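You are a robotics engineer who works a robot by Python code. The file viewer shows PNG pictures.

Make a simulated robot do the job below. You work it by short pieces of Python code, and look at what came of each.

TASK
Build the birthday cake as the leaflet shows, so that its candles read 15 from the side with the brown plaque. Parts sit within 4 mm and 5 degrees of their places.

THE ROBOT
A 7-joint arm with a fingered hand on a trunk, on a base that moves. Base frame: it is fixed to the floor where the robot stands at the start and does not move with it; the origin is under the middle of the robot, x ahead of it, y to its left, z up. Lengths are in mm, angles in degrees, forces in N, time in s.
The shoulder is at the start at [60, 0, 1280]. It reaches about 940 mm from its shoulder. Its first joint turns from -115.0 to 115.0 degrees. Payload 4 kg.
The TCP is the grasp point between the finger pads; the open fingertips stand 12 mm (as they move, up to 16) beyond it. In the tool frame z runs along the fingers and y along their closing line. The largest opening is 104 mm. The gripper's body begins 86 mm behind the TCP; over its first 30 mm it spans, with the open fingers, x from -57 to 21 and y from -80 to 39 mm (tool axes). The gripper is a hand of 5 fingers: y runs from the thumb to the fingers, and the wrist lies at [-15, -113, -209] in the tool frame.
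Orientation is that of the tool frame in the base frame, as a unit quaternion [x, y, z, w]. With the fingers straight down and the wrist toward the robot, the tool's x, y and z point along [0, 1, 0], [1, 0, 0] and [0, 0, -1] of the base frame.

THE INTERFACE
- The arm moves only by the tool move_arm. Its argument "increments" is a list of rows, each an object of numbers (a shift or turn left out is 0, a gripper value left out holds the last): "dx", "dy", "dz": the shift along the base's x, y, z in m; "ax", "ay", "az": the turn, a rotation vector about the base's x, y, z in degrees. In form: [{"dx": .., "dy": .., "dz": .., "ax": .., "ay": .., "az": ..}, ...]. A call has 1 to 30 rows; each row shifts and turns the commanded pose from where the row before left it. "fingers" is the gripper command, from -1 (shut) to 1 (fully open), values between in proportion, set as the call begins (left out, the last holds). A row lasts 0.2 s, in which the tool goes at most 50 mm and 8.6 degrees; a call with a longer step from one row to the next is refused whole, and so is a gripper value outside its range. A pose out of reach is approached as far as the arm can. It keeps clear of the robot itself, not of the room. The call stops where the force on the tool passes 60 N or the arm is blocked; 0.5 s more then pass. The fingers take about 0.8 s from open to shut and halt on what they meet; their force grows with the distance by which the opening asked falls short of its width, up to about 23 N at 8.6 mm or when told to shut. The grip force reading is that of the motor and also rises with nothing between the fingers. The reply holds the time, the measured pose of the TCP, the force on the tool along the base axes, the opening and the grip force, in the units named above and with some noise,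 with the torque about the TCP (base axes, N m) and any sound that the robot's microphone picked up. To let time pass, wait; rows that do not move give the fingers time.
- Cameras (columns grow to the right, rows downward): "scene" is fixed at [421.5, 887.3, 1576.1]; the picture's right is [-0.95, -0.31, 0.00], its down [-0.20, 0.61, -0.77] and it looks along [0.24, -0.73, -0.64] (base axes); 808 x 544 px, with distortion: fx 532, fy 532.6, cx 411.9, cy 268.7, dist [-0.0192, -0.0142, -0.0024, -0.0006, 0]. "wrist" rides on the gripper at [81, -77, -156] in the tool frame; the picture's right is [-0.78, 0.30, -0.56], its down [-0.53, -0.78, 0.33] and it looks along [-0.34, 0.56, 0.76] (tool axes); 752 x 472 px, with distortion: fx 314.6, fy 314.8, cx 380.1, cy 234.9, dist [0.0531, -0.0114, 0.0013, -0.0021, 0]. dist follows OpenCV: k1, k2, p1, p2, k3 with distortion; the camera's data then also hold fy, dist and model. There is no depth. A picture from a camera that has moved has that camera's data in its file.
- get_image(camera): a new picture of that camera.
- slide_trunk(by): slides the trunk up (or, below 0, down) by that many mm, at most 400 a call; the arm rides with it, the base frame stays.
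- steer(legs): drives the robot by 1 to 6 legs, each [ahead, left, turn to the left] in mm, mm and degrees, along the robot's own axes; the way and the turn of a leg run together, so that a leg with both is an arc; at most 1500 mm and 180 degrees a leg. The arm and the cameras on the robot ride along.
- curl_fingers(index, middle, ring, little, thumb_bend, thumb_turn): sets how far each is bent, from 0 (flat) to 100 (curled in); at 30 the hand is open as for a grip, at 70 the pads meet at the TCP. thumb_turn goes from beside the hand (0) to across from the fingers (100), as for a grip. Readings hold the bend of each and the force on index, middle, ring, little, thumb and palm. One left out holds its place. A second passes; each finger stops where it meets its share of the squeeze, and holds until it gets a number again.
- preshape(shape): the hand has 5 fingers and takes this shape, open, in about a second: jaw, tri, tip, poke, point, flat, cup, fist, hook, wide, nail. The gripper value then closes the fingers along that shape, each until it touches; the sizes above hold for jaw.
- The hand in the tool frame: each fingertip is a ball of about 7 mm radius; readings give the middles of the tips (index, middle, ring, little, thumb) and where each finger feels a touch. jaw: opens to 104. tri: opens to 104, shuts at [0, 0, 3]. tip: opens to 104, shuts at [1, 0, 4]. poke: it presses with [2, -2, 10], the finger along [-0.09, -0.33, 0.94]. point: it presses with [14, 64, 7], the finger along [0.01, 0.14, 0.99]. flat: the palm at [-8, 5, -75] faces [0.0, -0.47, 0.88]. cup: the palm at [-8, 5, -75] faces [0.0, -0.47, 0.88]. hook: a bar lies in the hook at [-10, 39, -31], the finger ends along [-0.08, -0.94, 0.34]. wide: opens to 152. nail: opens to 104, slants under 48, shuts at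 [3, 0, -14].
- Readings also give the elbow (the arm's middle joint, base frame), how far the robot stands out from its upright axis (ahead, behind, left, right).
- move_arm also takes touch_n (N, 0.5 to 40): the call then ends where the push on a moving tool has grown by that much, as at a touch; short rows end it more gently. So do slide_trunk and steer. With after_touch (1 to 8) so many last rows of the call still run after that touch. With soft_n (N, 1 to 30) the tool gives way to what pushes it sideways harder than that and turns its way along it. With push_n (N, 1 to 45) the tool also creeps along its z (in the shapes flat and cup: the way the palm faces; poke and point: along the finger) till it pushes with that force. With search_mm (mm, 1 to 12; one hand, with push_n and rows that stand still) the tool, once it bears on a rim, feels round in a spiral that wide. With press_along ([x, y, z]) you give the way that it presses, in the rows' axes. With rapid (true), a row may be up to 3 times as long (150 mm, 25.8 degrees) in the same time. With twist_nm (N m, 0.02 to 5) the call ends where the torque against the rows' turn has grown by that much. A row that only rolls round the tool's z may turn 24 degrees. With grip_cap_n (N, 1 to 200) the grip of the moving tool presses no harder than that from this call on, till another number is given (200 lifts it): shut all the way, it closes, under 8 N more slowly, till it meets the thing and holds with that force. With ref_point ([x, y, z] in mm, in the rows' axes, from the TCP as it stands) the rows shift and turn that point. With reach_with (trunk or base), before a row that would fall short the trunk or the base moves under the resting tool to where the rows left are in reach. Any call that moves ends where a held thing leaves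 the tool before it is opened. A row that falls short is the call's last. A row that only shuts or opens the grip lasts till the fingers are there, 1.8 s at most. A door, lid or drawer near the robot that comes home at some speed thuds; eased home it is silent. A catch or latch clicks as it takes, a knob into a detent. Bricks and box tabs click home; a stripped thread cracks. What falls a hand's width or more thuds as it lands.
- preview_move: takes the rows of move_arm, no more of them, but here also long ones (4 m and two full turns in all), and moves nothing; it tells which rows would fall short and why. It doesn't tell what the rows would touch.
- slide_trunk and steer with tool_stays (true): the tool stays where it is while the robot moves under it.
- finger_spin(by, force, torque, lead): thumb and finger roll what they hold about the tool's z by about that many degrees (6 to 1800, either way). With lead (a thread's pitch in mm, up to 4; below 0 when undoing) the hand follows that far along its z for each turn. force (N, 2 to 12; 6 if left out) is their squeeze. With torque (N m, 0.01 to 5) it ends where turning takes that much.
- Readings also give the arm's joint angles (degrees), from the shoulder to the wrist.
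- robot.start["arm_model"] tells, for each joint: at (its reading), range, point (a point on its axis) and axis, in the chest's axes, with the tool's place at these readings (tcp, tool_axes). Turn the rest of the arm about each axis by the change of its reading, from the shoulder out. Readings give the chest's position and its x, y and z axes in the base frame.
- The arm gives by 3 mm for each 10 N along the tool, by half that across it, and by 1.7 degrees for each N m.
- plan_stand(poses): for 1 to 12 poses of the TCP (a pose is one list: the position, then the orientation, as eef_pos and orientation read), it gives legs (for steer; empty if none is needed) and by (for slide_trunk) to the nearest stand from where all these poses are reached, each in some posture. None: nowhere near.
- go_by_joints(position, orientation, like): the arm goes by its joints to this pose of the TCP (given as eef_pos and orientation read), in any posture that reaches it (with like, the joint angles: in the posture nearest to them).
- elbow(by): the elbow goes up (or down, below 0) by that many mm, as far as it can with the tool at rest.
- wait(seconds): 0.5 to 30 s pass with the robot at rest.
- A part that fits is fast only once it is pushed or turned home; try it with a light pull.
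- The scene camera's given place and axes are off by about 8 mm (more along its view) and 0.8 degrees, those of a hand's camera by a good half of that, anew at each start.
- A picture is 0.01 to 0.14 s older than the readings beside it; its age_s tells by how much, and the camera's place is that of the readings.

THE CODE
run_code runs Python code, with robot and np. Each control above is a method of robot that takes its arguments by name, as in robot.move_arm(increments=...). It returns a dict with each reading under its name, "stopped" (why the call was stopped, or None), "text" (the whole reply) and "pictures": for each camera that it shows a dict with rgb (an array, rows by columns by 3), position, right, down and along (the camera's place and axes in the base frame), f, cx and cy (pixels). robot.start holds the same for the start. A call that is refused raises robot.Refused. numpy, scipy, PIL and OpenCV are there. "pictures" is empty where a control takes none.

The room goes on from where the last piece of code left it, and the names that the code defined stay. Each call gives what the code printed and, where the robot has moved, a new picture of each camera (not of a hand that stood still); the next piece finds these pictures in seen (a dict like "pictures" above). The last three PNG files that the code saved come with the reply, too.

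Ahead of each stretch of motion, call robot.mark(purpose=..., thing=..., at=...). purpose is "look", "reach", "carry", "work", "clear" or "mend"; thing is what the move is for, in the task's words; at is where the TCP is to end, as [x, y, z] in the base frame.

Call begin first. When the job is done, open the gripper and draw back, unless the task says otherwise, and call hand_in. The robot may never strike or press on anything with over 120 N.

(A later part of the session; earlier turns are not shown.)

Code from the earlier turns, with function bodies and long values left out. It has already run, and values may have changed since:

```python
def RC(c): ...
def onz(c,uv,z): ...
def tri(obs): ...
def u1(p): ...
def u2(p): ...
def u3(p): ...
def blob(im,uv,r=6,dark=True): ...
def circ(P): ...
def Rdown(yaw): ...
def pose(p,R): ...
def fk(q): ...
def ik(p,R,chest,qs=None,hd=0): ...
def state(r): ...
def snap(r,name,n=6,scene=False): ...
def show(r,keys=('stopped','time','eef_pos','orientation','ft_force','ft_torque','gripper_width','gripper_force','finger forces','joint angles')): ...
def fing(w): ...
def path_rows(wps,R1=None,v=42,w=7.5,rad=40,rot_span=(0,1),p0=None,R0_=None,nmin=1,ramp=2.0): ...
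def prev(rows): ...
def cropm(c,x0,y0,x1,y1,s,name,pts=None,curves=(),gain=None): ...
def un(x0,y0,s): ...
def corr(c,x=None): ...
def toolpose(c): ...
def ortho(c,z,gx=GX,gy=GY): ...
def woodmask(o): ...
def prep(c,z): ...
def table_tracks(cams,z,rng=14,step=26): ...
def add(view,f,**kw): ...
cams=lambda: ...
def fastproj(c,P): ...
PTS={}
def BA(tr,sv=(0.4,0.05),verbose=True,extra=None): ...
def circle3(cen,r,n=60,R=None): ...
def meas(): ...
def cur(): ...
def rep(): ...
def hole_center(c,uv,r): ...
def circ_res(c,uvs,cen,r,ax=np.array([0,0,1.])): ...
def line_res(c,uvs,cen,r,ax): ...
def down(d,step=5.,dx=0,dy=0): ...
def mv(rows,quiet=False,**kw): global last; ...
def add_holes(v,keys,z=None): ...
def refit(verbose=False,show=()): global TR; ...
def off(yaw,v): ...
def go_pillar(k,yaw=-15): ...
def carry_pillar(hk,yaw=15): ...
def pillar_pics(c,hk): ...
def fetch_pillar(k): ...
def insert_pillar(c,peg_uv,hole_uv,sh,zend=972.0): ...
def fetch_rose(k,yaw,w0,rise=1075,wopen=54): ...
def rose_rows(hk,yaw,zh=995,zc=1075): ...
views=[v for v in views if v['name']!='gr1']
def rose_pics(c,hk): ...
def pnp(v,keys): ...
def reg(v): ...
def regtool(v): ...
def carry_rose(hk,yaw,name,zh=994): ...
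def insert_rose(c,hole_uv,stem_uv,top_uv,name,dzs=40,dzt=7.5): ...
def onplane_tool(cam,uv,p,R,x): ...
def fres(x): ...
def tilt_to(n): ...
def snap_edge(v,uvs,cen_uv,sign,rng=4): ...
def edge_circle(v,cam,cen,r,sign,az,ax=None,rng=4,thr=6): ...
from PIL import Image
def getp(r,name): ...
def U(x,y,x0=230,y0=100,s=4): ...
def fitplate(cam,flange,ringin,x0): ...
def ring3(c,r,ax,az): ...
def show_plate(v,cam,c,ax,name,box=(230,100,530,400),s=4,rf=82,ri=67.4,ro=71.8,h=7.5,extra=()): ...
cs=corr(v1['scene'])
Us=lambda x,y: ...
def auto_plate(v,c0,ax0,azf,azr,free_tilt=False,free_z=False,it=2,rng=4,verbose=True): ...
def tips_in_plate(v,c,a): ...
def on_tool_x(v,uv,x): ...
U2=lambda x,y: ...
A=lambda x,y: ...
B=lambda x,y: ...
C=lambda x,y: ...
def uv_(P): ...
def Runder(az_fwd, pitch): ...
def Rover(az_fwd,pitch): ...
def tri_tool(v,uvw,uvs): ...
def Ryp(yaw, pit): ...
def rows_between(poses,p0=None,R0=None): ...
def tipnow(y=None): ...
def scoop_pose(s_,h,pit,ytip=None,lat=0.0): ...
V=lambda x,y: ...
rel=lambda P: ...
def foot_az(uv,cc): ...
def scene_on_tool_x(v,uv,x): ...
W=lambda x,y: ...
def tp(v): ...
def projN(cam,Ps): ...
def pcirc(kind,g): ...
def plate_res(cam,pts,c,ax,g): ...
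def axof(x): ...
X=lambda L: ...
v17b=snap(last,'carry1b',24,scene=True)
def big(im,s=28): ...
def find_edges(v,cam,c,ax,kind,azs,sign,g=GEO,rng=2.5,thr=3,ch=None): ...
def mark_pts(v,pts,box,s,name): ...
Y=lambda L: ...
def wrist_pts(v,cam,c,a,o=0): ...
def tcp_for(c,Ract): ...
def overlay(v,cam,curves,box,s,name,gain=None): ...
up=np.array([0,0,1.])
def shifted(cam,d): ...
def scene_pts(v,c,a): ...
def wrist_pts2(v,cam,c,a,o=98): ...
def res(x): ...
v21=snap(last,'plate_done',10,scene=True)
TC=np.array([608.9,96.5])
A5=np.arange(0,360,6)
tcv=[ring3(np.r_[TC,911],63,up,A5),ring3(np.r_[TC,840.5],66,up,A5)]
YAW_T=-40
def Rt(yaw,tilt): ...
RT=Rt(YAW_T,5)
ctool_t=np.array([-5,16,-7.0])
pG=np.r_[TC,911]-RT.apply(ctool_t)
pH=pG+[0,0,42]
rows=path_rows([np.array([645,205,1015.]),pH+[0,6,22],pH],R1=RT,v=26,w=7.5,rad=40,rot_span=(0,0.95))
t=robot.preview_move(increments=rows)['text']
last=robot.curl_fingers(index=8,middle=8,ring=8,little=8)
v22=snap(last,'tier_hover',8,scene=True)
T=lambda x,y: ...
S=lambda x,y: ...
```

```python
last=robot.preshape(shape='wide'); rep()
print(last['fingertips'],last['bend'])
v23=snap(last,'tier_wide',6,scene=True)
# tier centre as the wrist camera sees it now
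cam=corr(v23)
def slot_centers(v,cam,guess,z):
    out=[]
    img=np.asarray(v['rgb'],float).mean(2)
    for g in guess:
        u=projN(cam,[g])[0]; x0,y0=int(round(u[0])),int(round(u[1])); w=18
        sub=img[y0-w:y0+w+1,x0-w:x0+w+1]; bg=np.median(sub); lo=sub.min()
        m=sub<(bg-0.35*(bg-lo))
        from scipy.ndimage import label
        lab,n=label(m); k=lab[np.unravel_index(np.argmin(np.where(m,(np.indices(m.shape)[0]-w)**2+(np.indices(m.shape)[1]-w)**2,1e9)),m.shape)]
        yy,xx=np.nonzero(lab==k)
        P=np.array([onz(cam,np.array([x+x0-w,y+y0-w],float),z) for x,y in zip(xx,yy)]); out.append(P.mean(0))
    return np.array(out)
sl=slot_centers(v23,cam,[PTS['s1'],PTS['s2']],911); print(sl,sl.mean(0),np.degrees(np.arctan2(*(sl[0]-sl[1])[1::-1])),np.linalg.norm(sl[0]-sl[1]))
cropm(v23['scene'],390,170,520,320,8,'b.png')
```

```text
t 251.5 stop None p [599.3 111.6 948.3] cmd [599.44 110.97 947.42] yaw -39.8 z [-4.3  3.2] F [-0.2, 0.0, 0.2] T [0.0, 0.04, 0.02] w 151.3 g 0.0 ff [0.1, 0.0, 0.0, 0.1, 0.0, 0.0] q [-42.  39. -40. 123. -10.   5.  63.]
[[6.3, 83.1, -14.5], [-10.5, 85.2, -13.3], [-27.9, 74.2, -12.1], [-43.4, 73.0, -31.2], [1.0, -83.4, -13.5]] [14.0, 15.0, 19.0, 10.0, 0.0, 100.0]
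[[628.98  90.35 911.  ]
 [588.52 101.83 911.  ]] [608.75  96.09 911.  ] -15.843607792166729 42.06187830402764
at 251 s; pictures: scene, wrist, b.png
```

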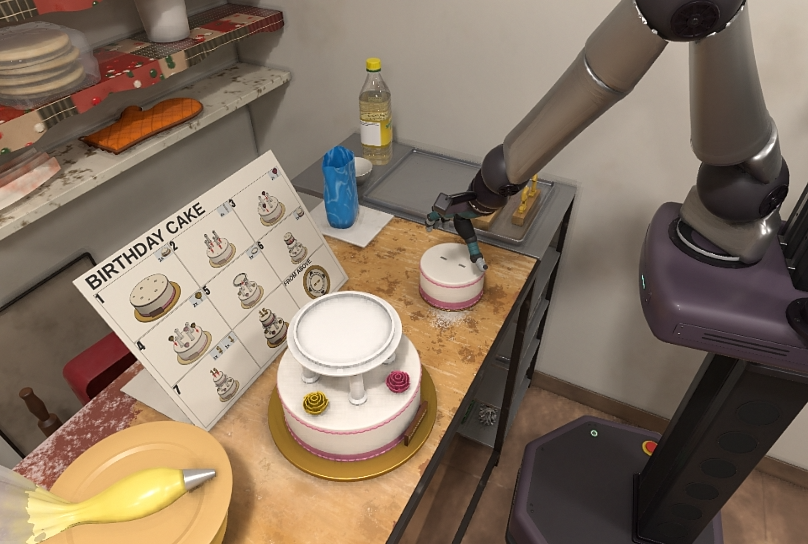

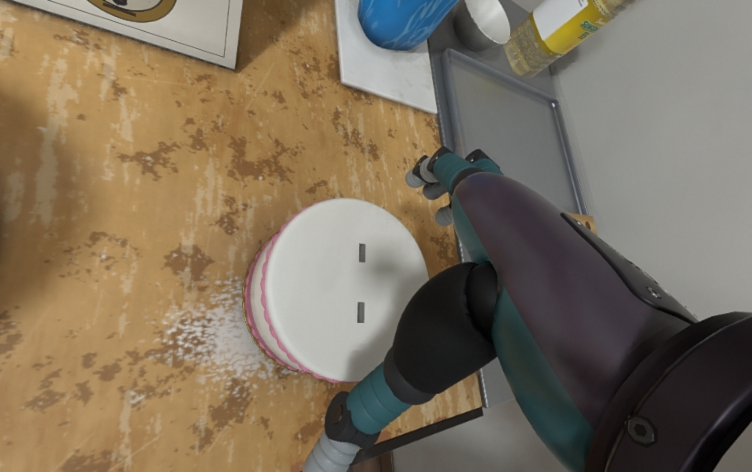

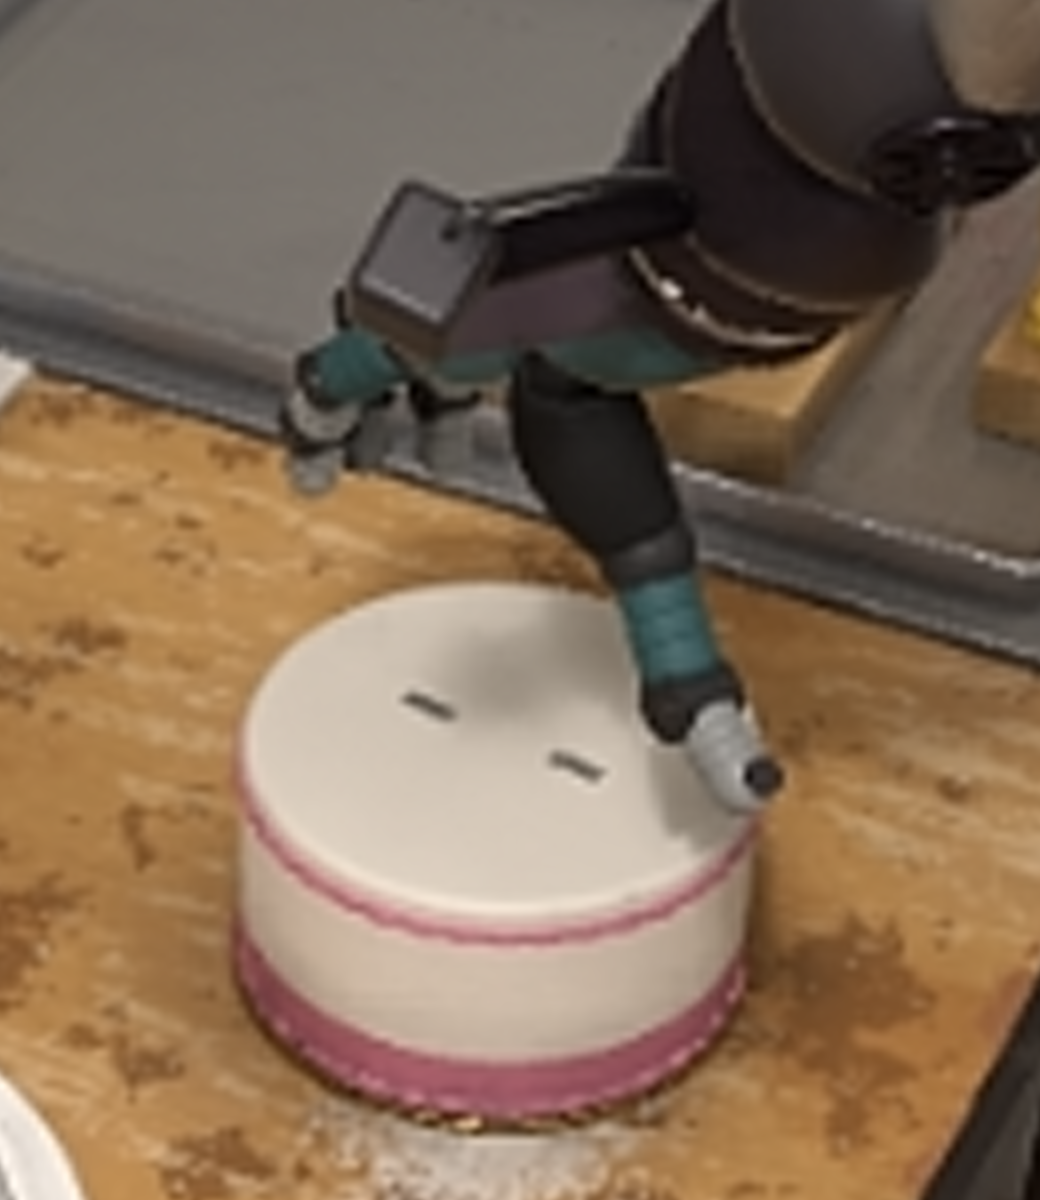

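```python
TC=np.array([608.8,96.2])
RT=Rt(YAW_T,7.7)
ctool_t=np.array([2,8.3,-13.0])
pG=np.r_[TC,911]-RT.apply(ctool_t)
robot.mark(purpose='reach', thing='top tier', at=[float(x) for x in pG])
p0,R0_=cur(); print(p0,pG)
for n,t in zip('imrlt',last['fingertips']):
    P=pG+RT.apply(t); print(n,round(np.hypot(*(P[:2]-TC)),1),round(P[2]-911,1))
poses=[(pG+(p0-pG)*np.array([0.6,0.6,0.88]),Rt(YAW_T,6)),(pG+(p0-pG)*np.array([0.15,0.15,0.64]),Rt(YAW_T,7.2)),(pG+(p0-pG)*np.array([0,0,0.42]),RT)]
r=mv(rows_between(poses),quiet=True)
d=cur()[0][2]-pG[2]
r=mv([dict(dz=-d/5000)]*5,touch_n=2.0)
print(last['fingertips'])
v24=snap(last,'tier_around',6,scene=True)
sl=slot_centers(v24,corr(v24),[PTS['s1'],PTS['s2']],911); print(sl.mean(0))
p,R=tp(v24)
for n,t in zip('imrlt',last['fingertips']):
    P=p+R.apply(t); print(n,round(np.hypot(*(P[:2]-sl.mean(0)[:2])),1),round(P[2]-911,1))
cropm(v24['scene'],400,200,520,320,9,'b.png')
```

```text
[599.44 110.97 947.42] [599.88 101.07 899.23]
i 74.5 -8.5
m 77.3 -10.0
r 71.7 -9.7
l 80.6 9.4
t 90.8 12.8
t 254.3 stop None p [600.7 101.1 900.4] cmd [599.88 101.07 899.23] yaw -39.8 z [-6.1  5. ] F [-0.1, 0.1, 1.3] T [-0.03, 0.0, 0.0] w 151.7 g 0.0 ff [0.1, 0.1, 0.0, 0.1, 0.0, 0.0] q [-33.  46. -33. 121.  -9.  -0.  61.]
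[[6.3, 83.1, -14.5], [-11.7, 83.0, -12.8], [-27.2, 82.1, -17.2], [-45.8, 77.9, -38.3], [0.3, -83.1, -14.9]]
[606.56  96.75 911.  ]
i 76.7 -6.4
m 76.7 -8.0
r 80.1 -3.5
l 87.0 18.0
t 88.2 17.2
at 254 s; pictures: scene, wrist, b.png
```

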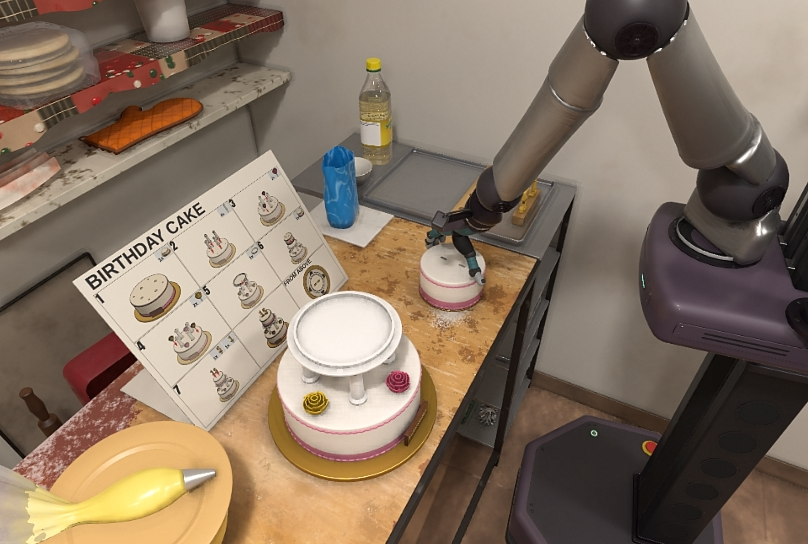

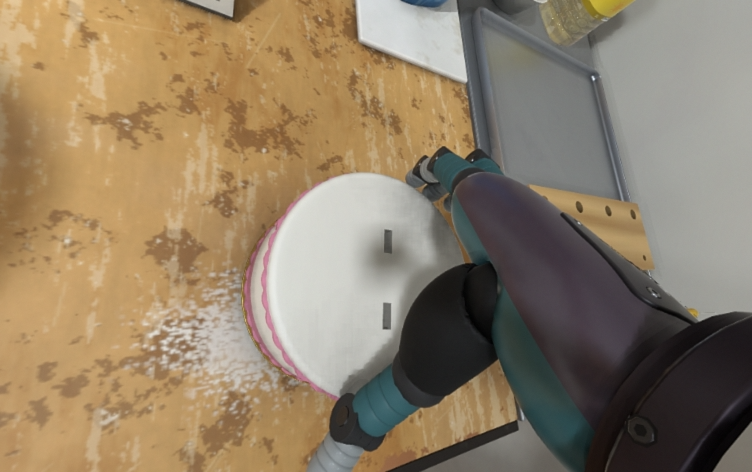

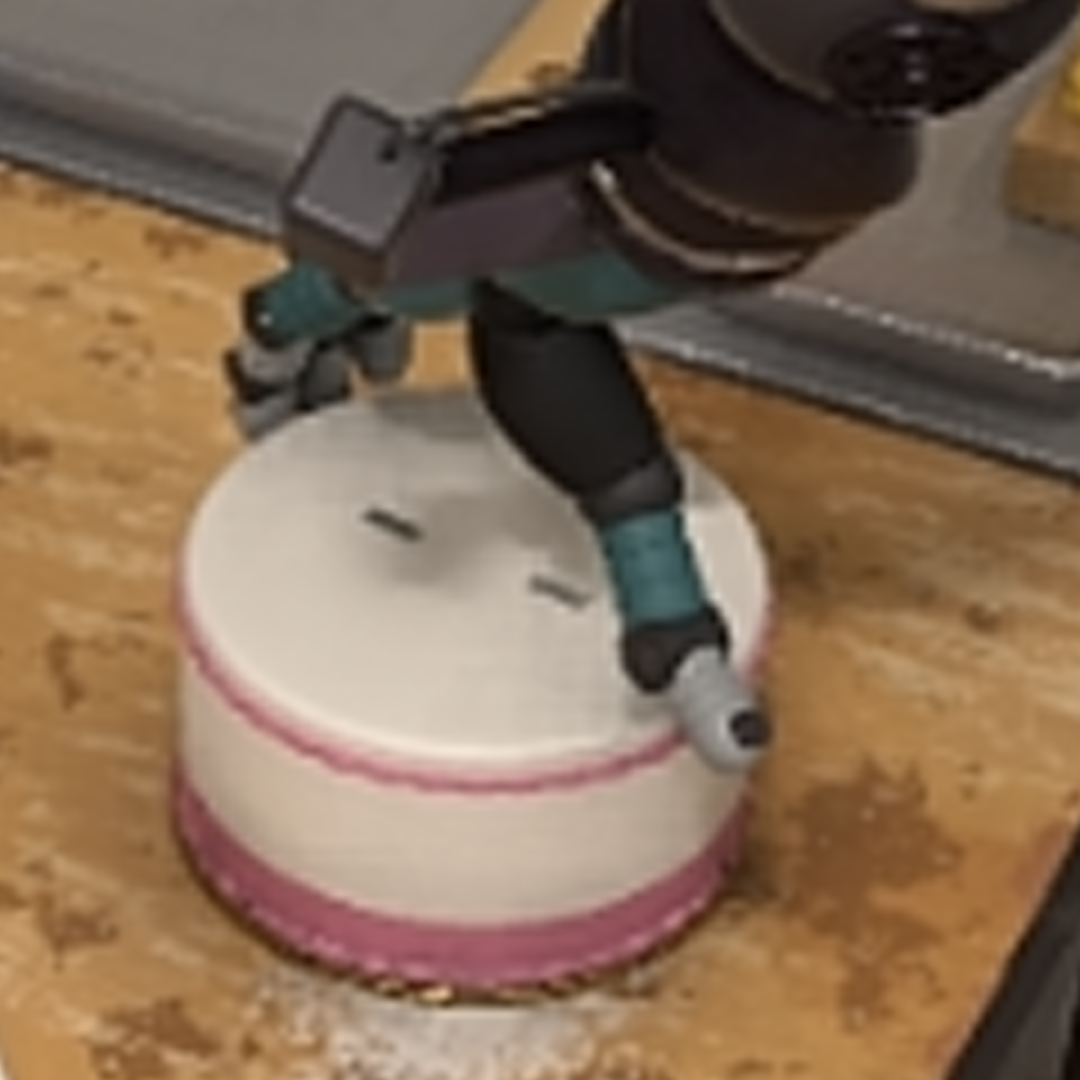

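```python
import inspect
vt0=snap(last,'tier_around',6,scene=True)
Image.fromarray(vt0['rgb']).resize((1504,944),Image.BICUBIC).save('a.png')
q=projN(cs,np.array([[608.8,96.2,900.]]))[0]; print(q)
cropm(vt0['scene'],q[0]-70,q[1]-70,q[0]+70,q[1]+60,7,'b.png')
Image.fromarray(vt0['scene']['rgb']).resize((1616,1088),Image.BICUBIC).save('c.png')
```

```text
[452.14 265.73]
at 254 s; pictures: a.png, b.png, c.png
```

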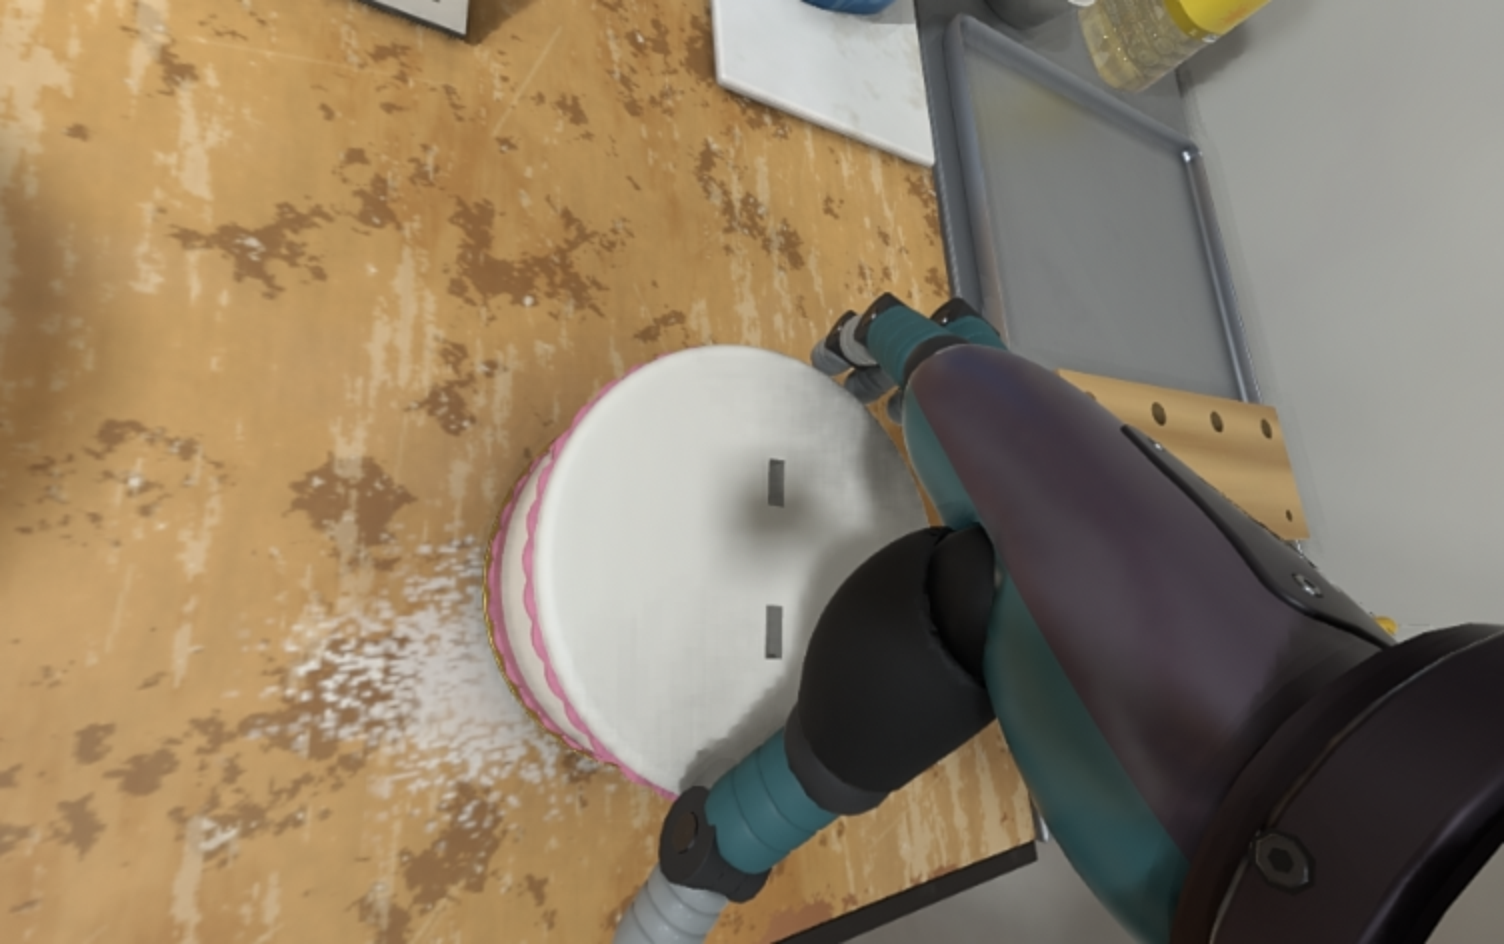

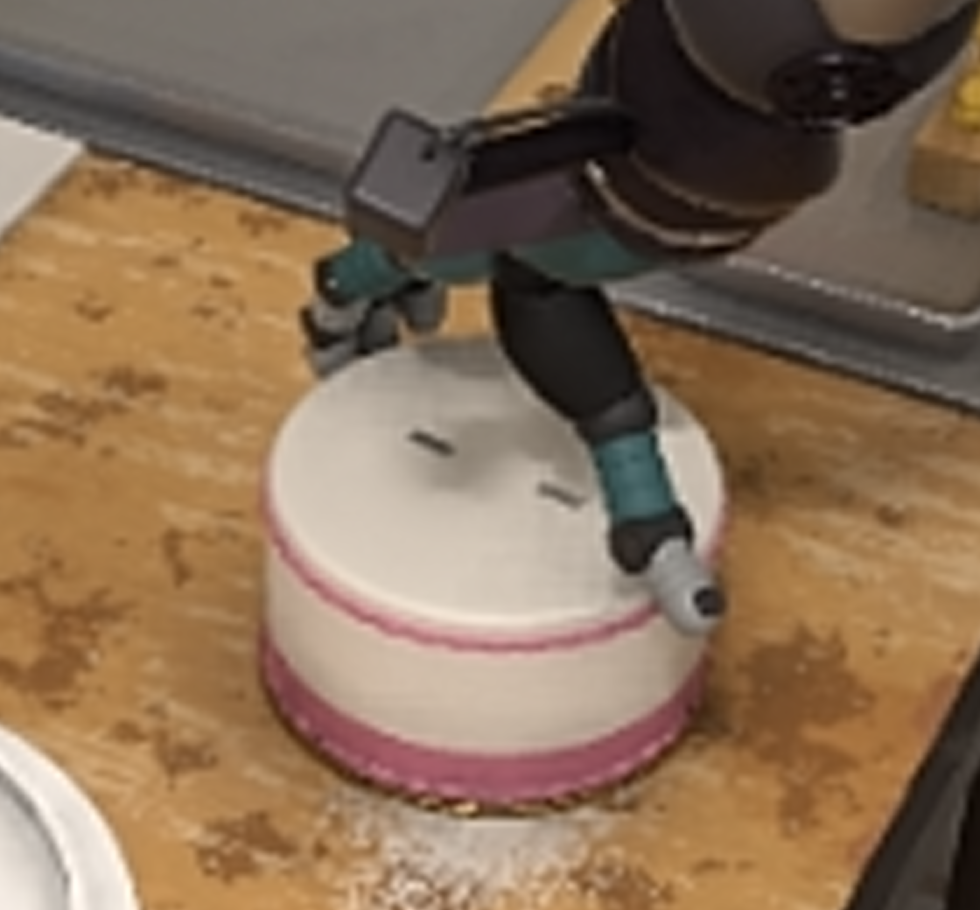

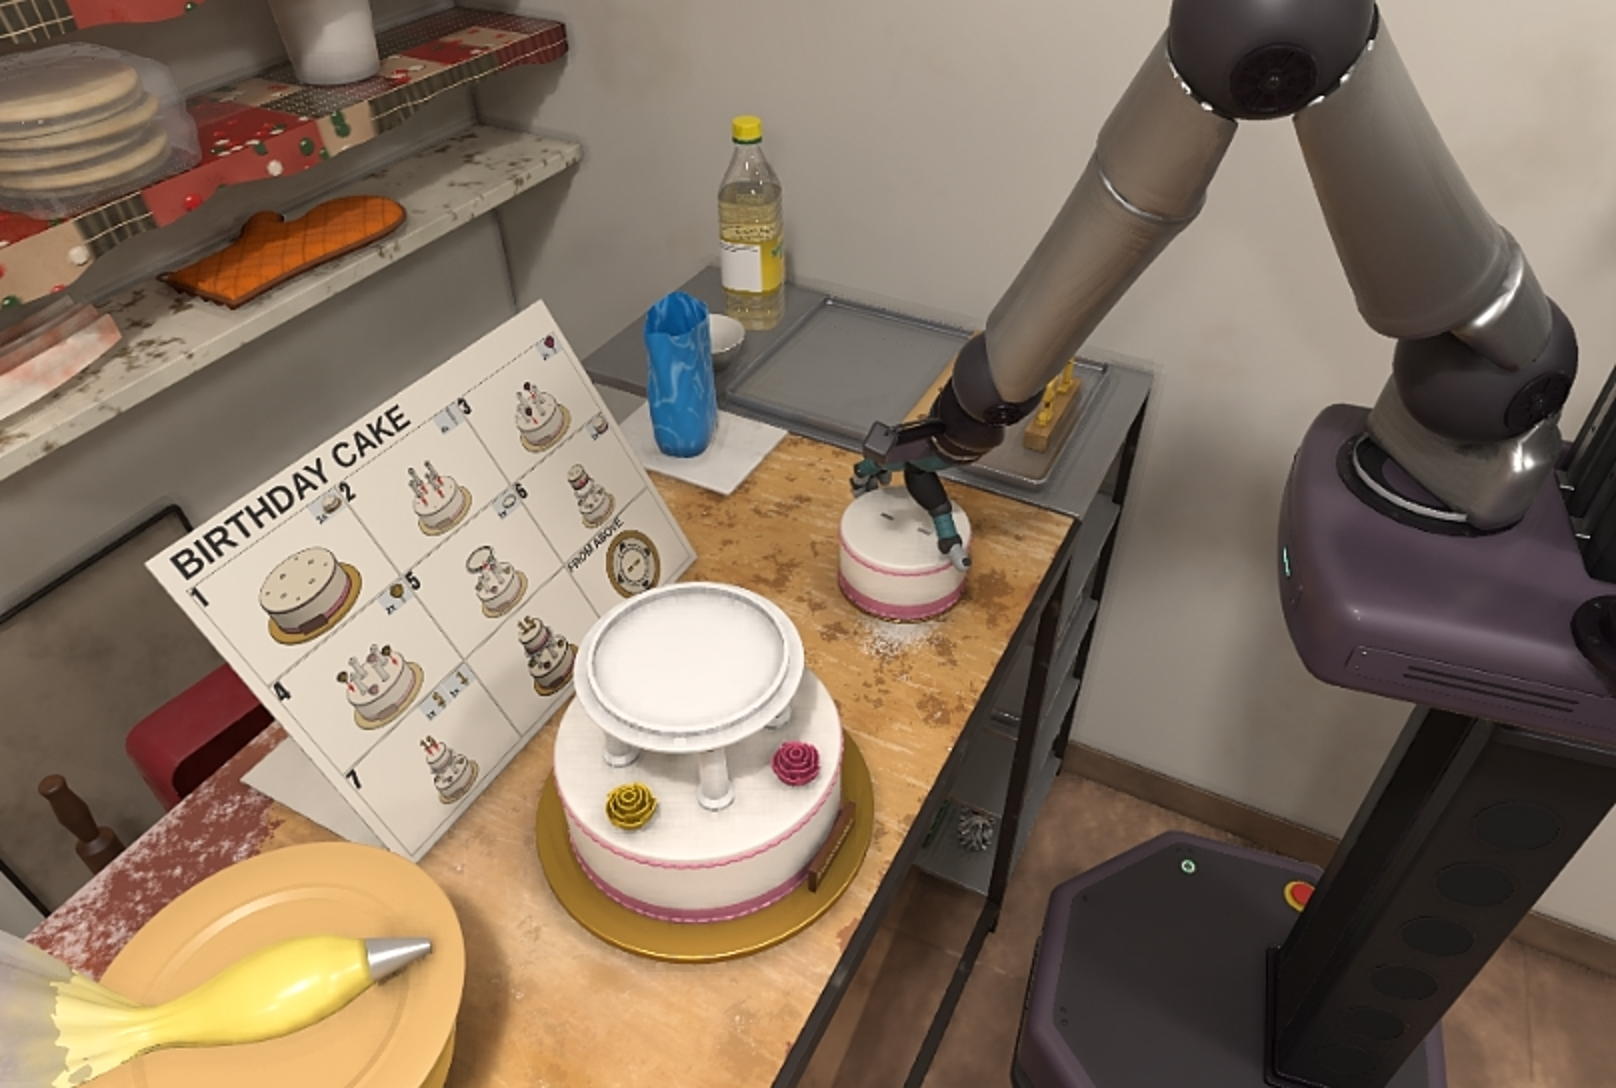

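```python
p,R=tp(vt0)
for n,t in zip('imrlt',last['fingertips']):
    w=p+R.apply(t); print(n,np.round(w,1),'r %.1f'%np.hypot(*(w[:2]-np.array(TC[:2]))),'az %.1f'%np.degrees(np.arctan2(*(w[:2]-np.array(TC[:2]))[::-1])))
print(p,R.as_quat(),cur())
```

```text
i [669.9  53.5 904.6] r 74.5 az -34.9
m [658.1  39.9 903. ] r 74.8 az -48.8
r [648.   28.2 907.5] r 78.5 az -60.1
l [635.2  14.6 929. ] r 85.7 az -72.1
t [539.5 154.1 928.2] r 90.3 az 140.1
[601.01 102.58 901.87] [ 0.9   0.42 -0.03 -0.06] (array([599.88, 101.07, 899.23]), Rotation.from_matrix(array([[ 0.64,  0.76, -0.1 ],
                            [ 0.77, -0.64,  0.09],
                            [-0.  , -0.13, -0.99]])))
at 254 s; pictures: none, as the robot has not moved
```

```python
robot.mark(purpose='reach',thing='top tier',at=[599,102,896])
mv([dict(dx=-0.0008,dy=0.0007,dz=-0.003)])
last=robot.curl_fingers(index=40,middle=40,ring=40,thumb_bend=45); rep(); print(last['bend'],last['fingertips'])
for l in last['text'].split('\n'):
    if 'touch' in l: print(l)
vt1=snap(last,'tier_grip',4,scene=True)
Image.fromarray(vt1['rgb']).resize((1504,944),Image.BICUBIC).save('a.png')
cropm(vt1['scene'],q[0]-70,q[1]-70,q[0]+70,q[1]+60,7,'b.png')
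```

```text
t 254.9 stop None p [600.  102.5 896.6] cmd [599.08 101.77 896.23] yaw -39.8 z [-6.1  5. ] F [-0.6, 1.0, 1.2] T [-0.01, -0.01, 0.0] w 151.7 g 0.0 ff [0.0, 0.0, 0.1, 0.0, 0.1, 0.0] q [-34.  46. -33. 121.  -8.  -1.  62.]
t 256.3 stop None p [601.2 100.8 898.7] cmd [599.08 101.77 896.23] yaw -39.7 z [-5.8  4.6] F [2.1, -2.9, 3.7] T [-0.13, -0.08, 0.17] w 126.4 g 9.5 ff [1.8, 3.0, 6.2, 0.1, 7.5, 0.0] q [-34.  46. -33. 121.  -8.  -1.  62.]
   | mean force: [2.2, -1.84, 2.47]
   | touch: [[7.8, 63.2, -22.1], [-9.8, 66.0, -3.0], [-26.9, 60.0, -4.4], -, [-16.8, -59.3, -6.3]]
[21.0, 24.0, 28.0, 0.0, 1.0, 100.0] [[8.2, 73.7, -6.5], [-10.7, 70.6, -3.8], [-28.6, 64.3, -5.5], [-45.8, 77.9, -38.3], [-19.4, -65.4, -5.7]]
touch: [[7.8, 63.2, -22.1], [-9.8, 66.0, -3.0], [-26.9, 60.0, -4.4], -, [-16.8, -59.3, -6.3]]
at 256 s; pictures: scene, wrist, a.png, b.png
```

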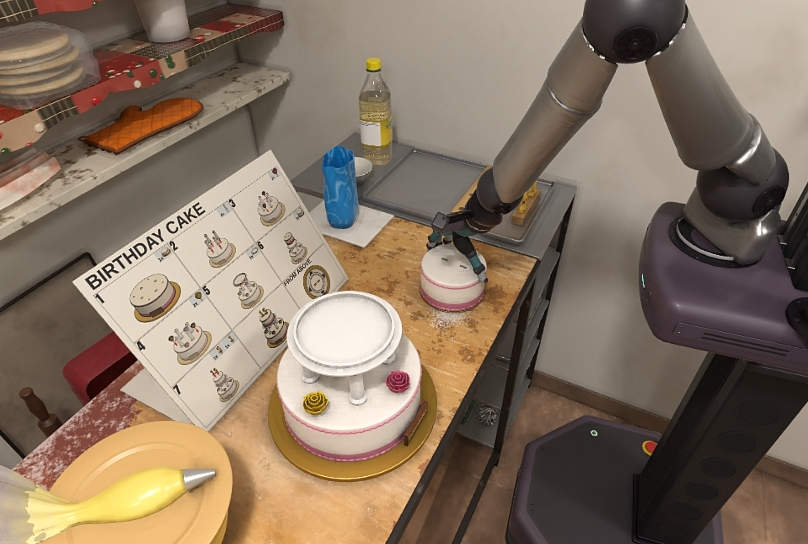

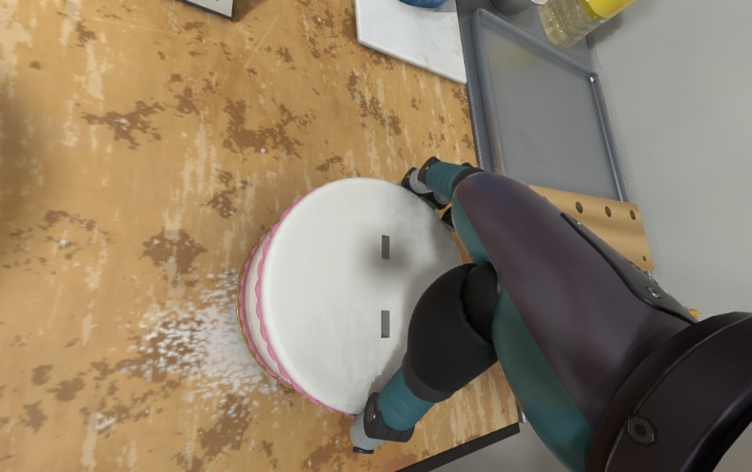

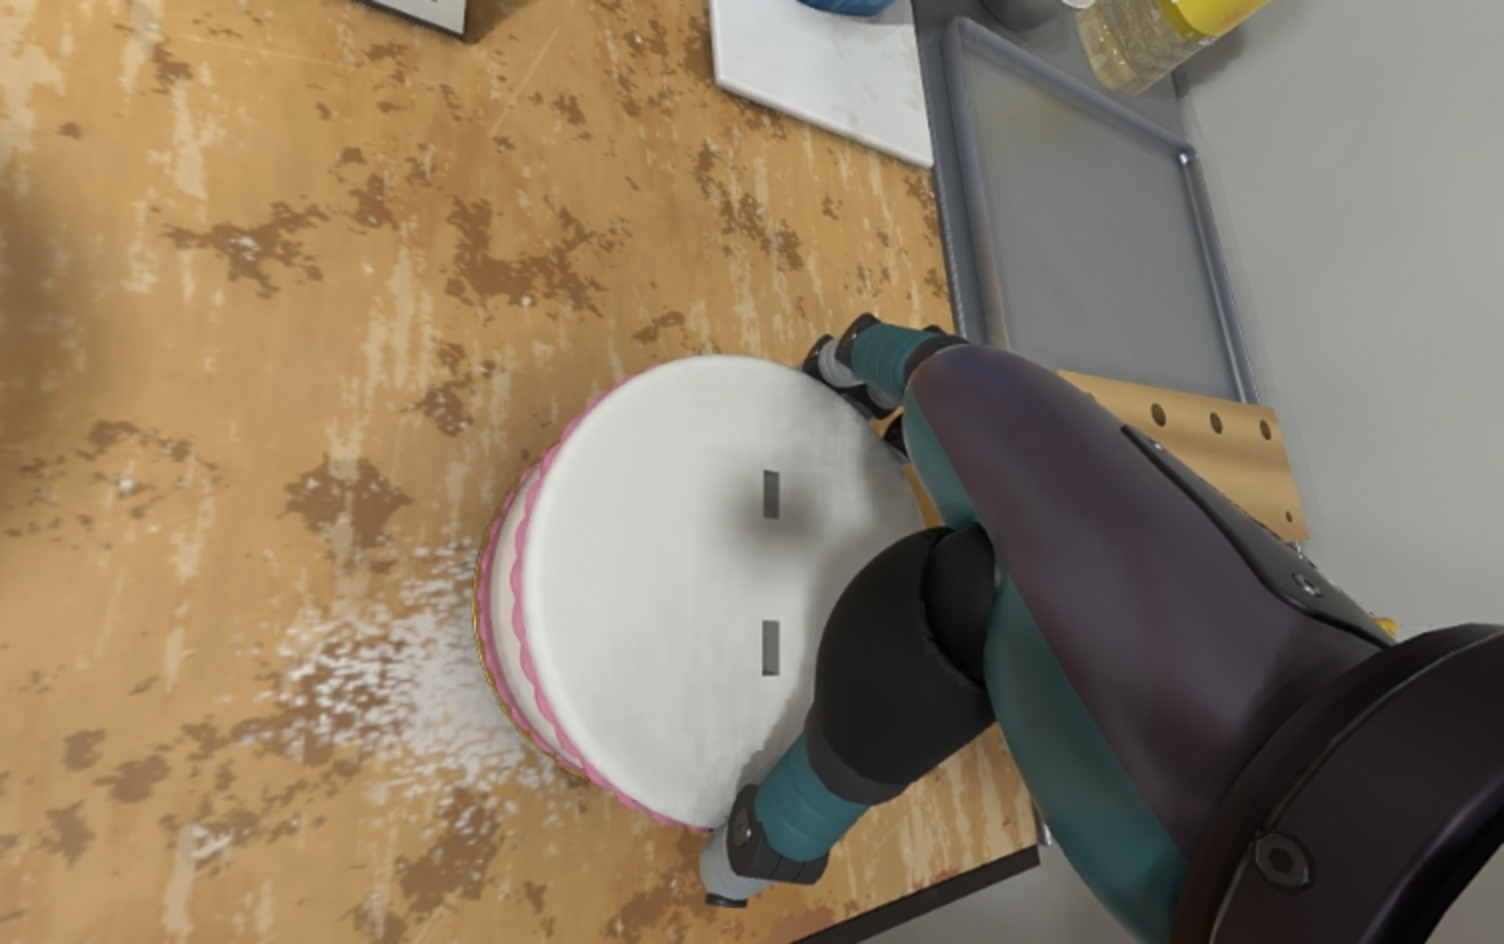

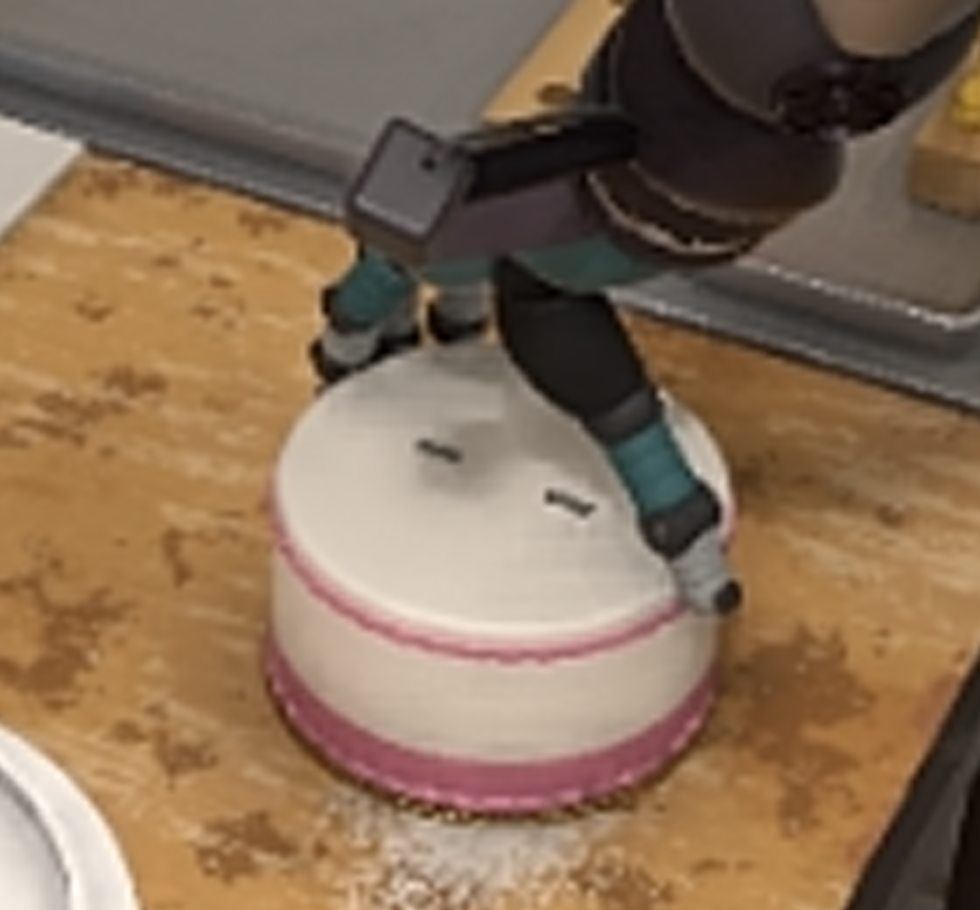

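```python
for v in views:
    s=v.get('st')
    if s:
        print(v['name'],s.get('shape'),s.get('bend'),np.round(s['fingertips'][4],1) if 'fingertips' in s else None, np.round(s['fingertips'][0],1) if 'fingertips' in s else None, s.get('finger forces'))
cropm(vt1,310,340,460,472,7,'a.png')
cropm(vt1['scene'],455,250,500,295,20,'b.png')
cropm(vt1,380,140,490,250,9,'c.png',gain=(0,200))
```

```text
start None None None None None
stand None None None None None
overp1 None None None None None
atp1 None None None None None
overD None None None None None
nearD None None None None None
inD None None None None None
inD2 None None None None None
atp2 None None None None None
nearhB None None None None None
inB None None None None None
atp3 None None None None None
nearhC None None None None None
inC None None None None None
atp4 None None None None None
nearhA None None None None None
inA None None None None None
atr1 None None None None None
nearF None None None None None
inF None None None None None
atr3 None None None None None
nearK None None None None None
inK None None None None None
atr4 None None None None None
nearR None None None None None
inR None None None None None
atr2 None None None None None
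nearL None None None None None
inL None None None None None
overPl None None None None None
nearPl None None None None None
atPl None None None None None
gPl None None None None None
gPl2 None None None None None
gPl3 None None None None None
rPl None None None None None
overPl2 None None None None None
atPl2 None None None None None
atPl3 None None None None None
gPl4 None None None None None
lPl None None None None None
rimPl None None None None None
rim0 None None None None None
rim1 None None None None None
ring0 None None None None None
ring1 None None None None None
ring2 None None None None None
sc_hover None None None None None
sc_hover2 None None None None None
sc_h2 None None None None None
sc_low None None None None None
sc_lip None None None None None
sc_lip2 None None None None None
sc_lip3 None None None None None
sc_lift None None None None None
sc_lip4 None None None None None
sc_lip4 None None None None None
sc_lift2 None None None None None
sc_under None None None None None
sc_narrow None None None None None
sc_clamp None None None None None
carry1 None None None None None
carry1b None None None None None
plate_hover None None None None None
plate_down None None None None None
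plate_rel None None None None None
plate_done None None None None None
tier_hover None None None None None
tier_wide None None None None None
tier_around None None None None None
tier_around None None None None None
tier_grip None None None None None
at 256 s; pictures: a.png, b.png, c.png
```

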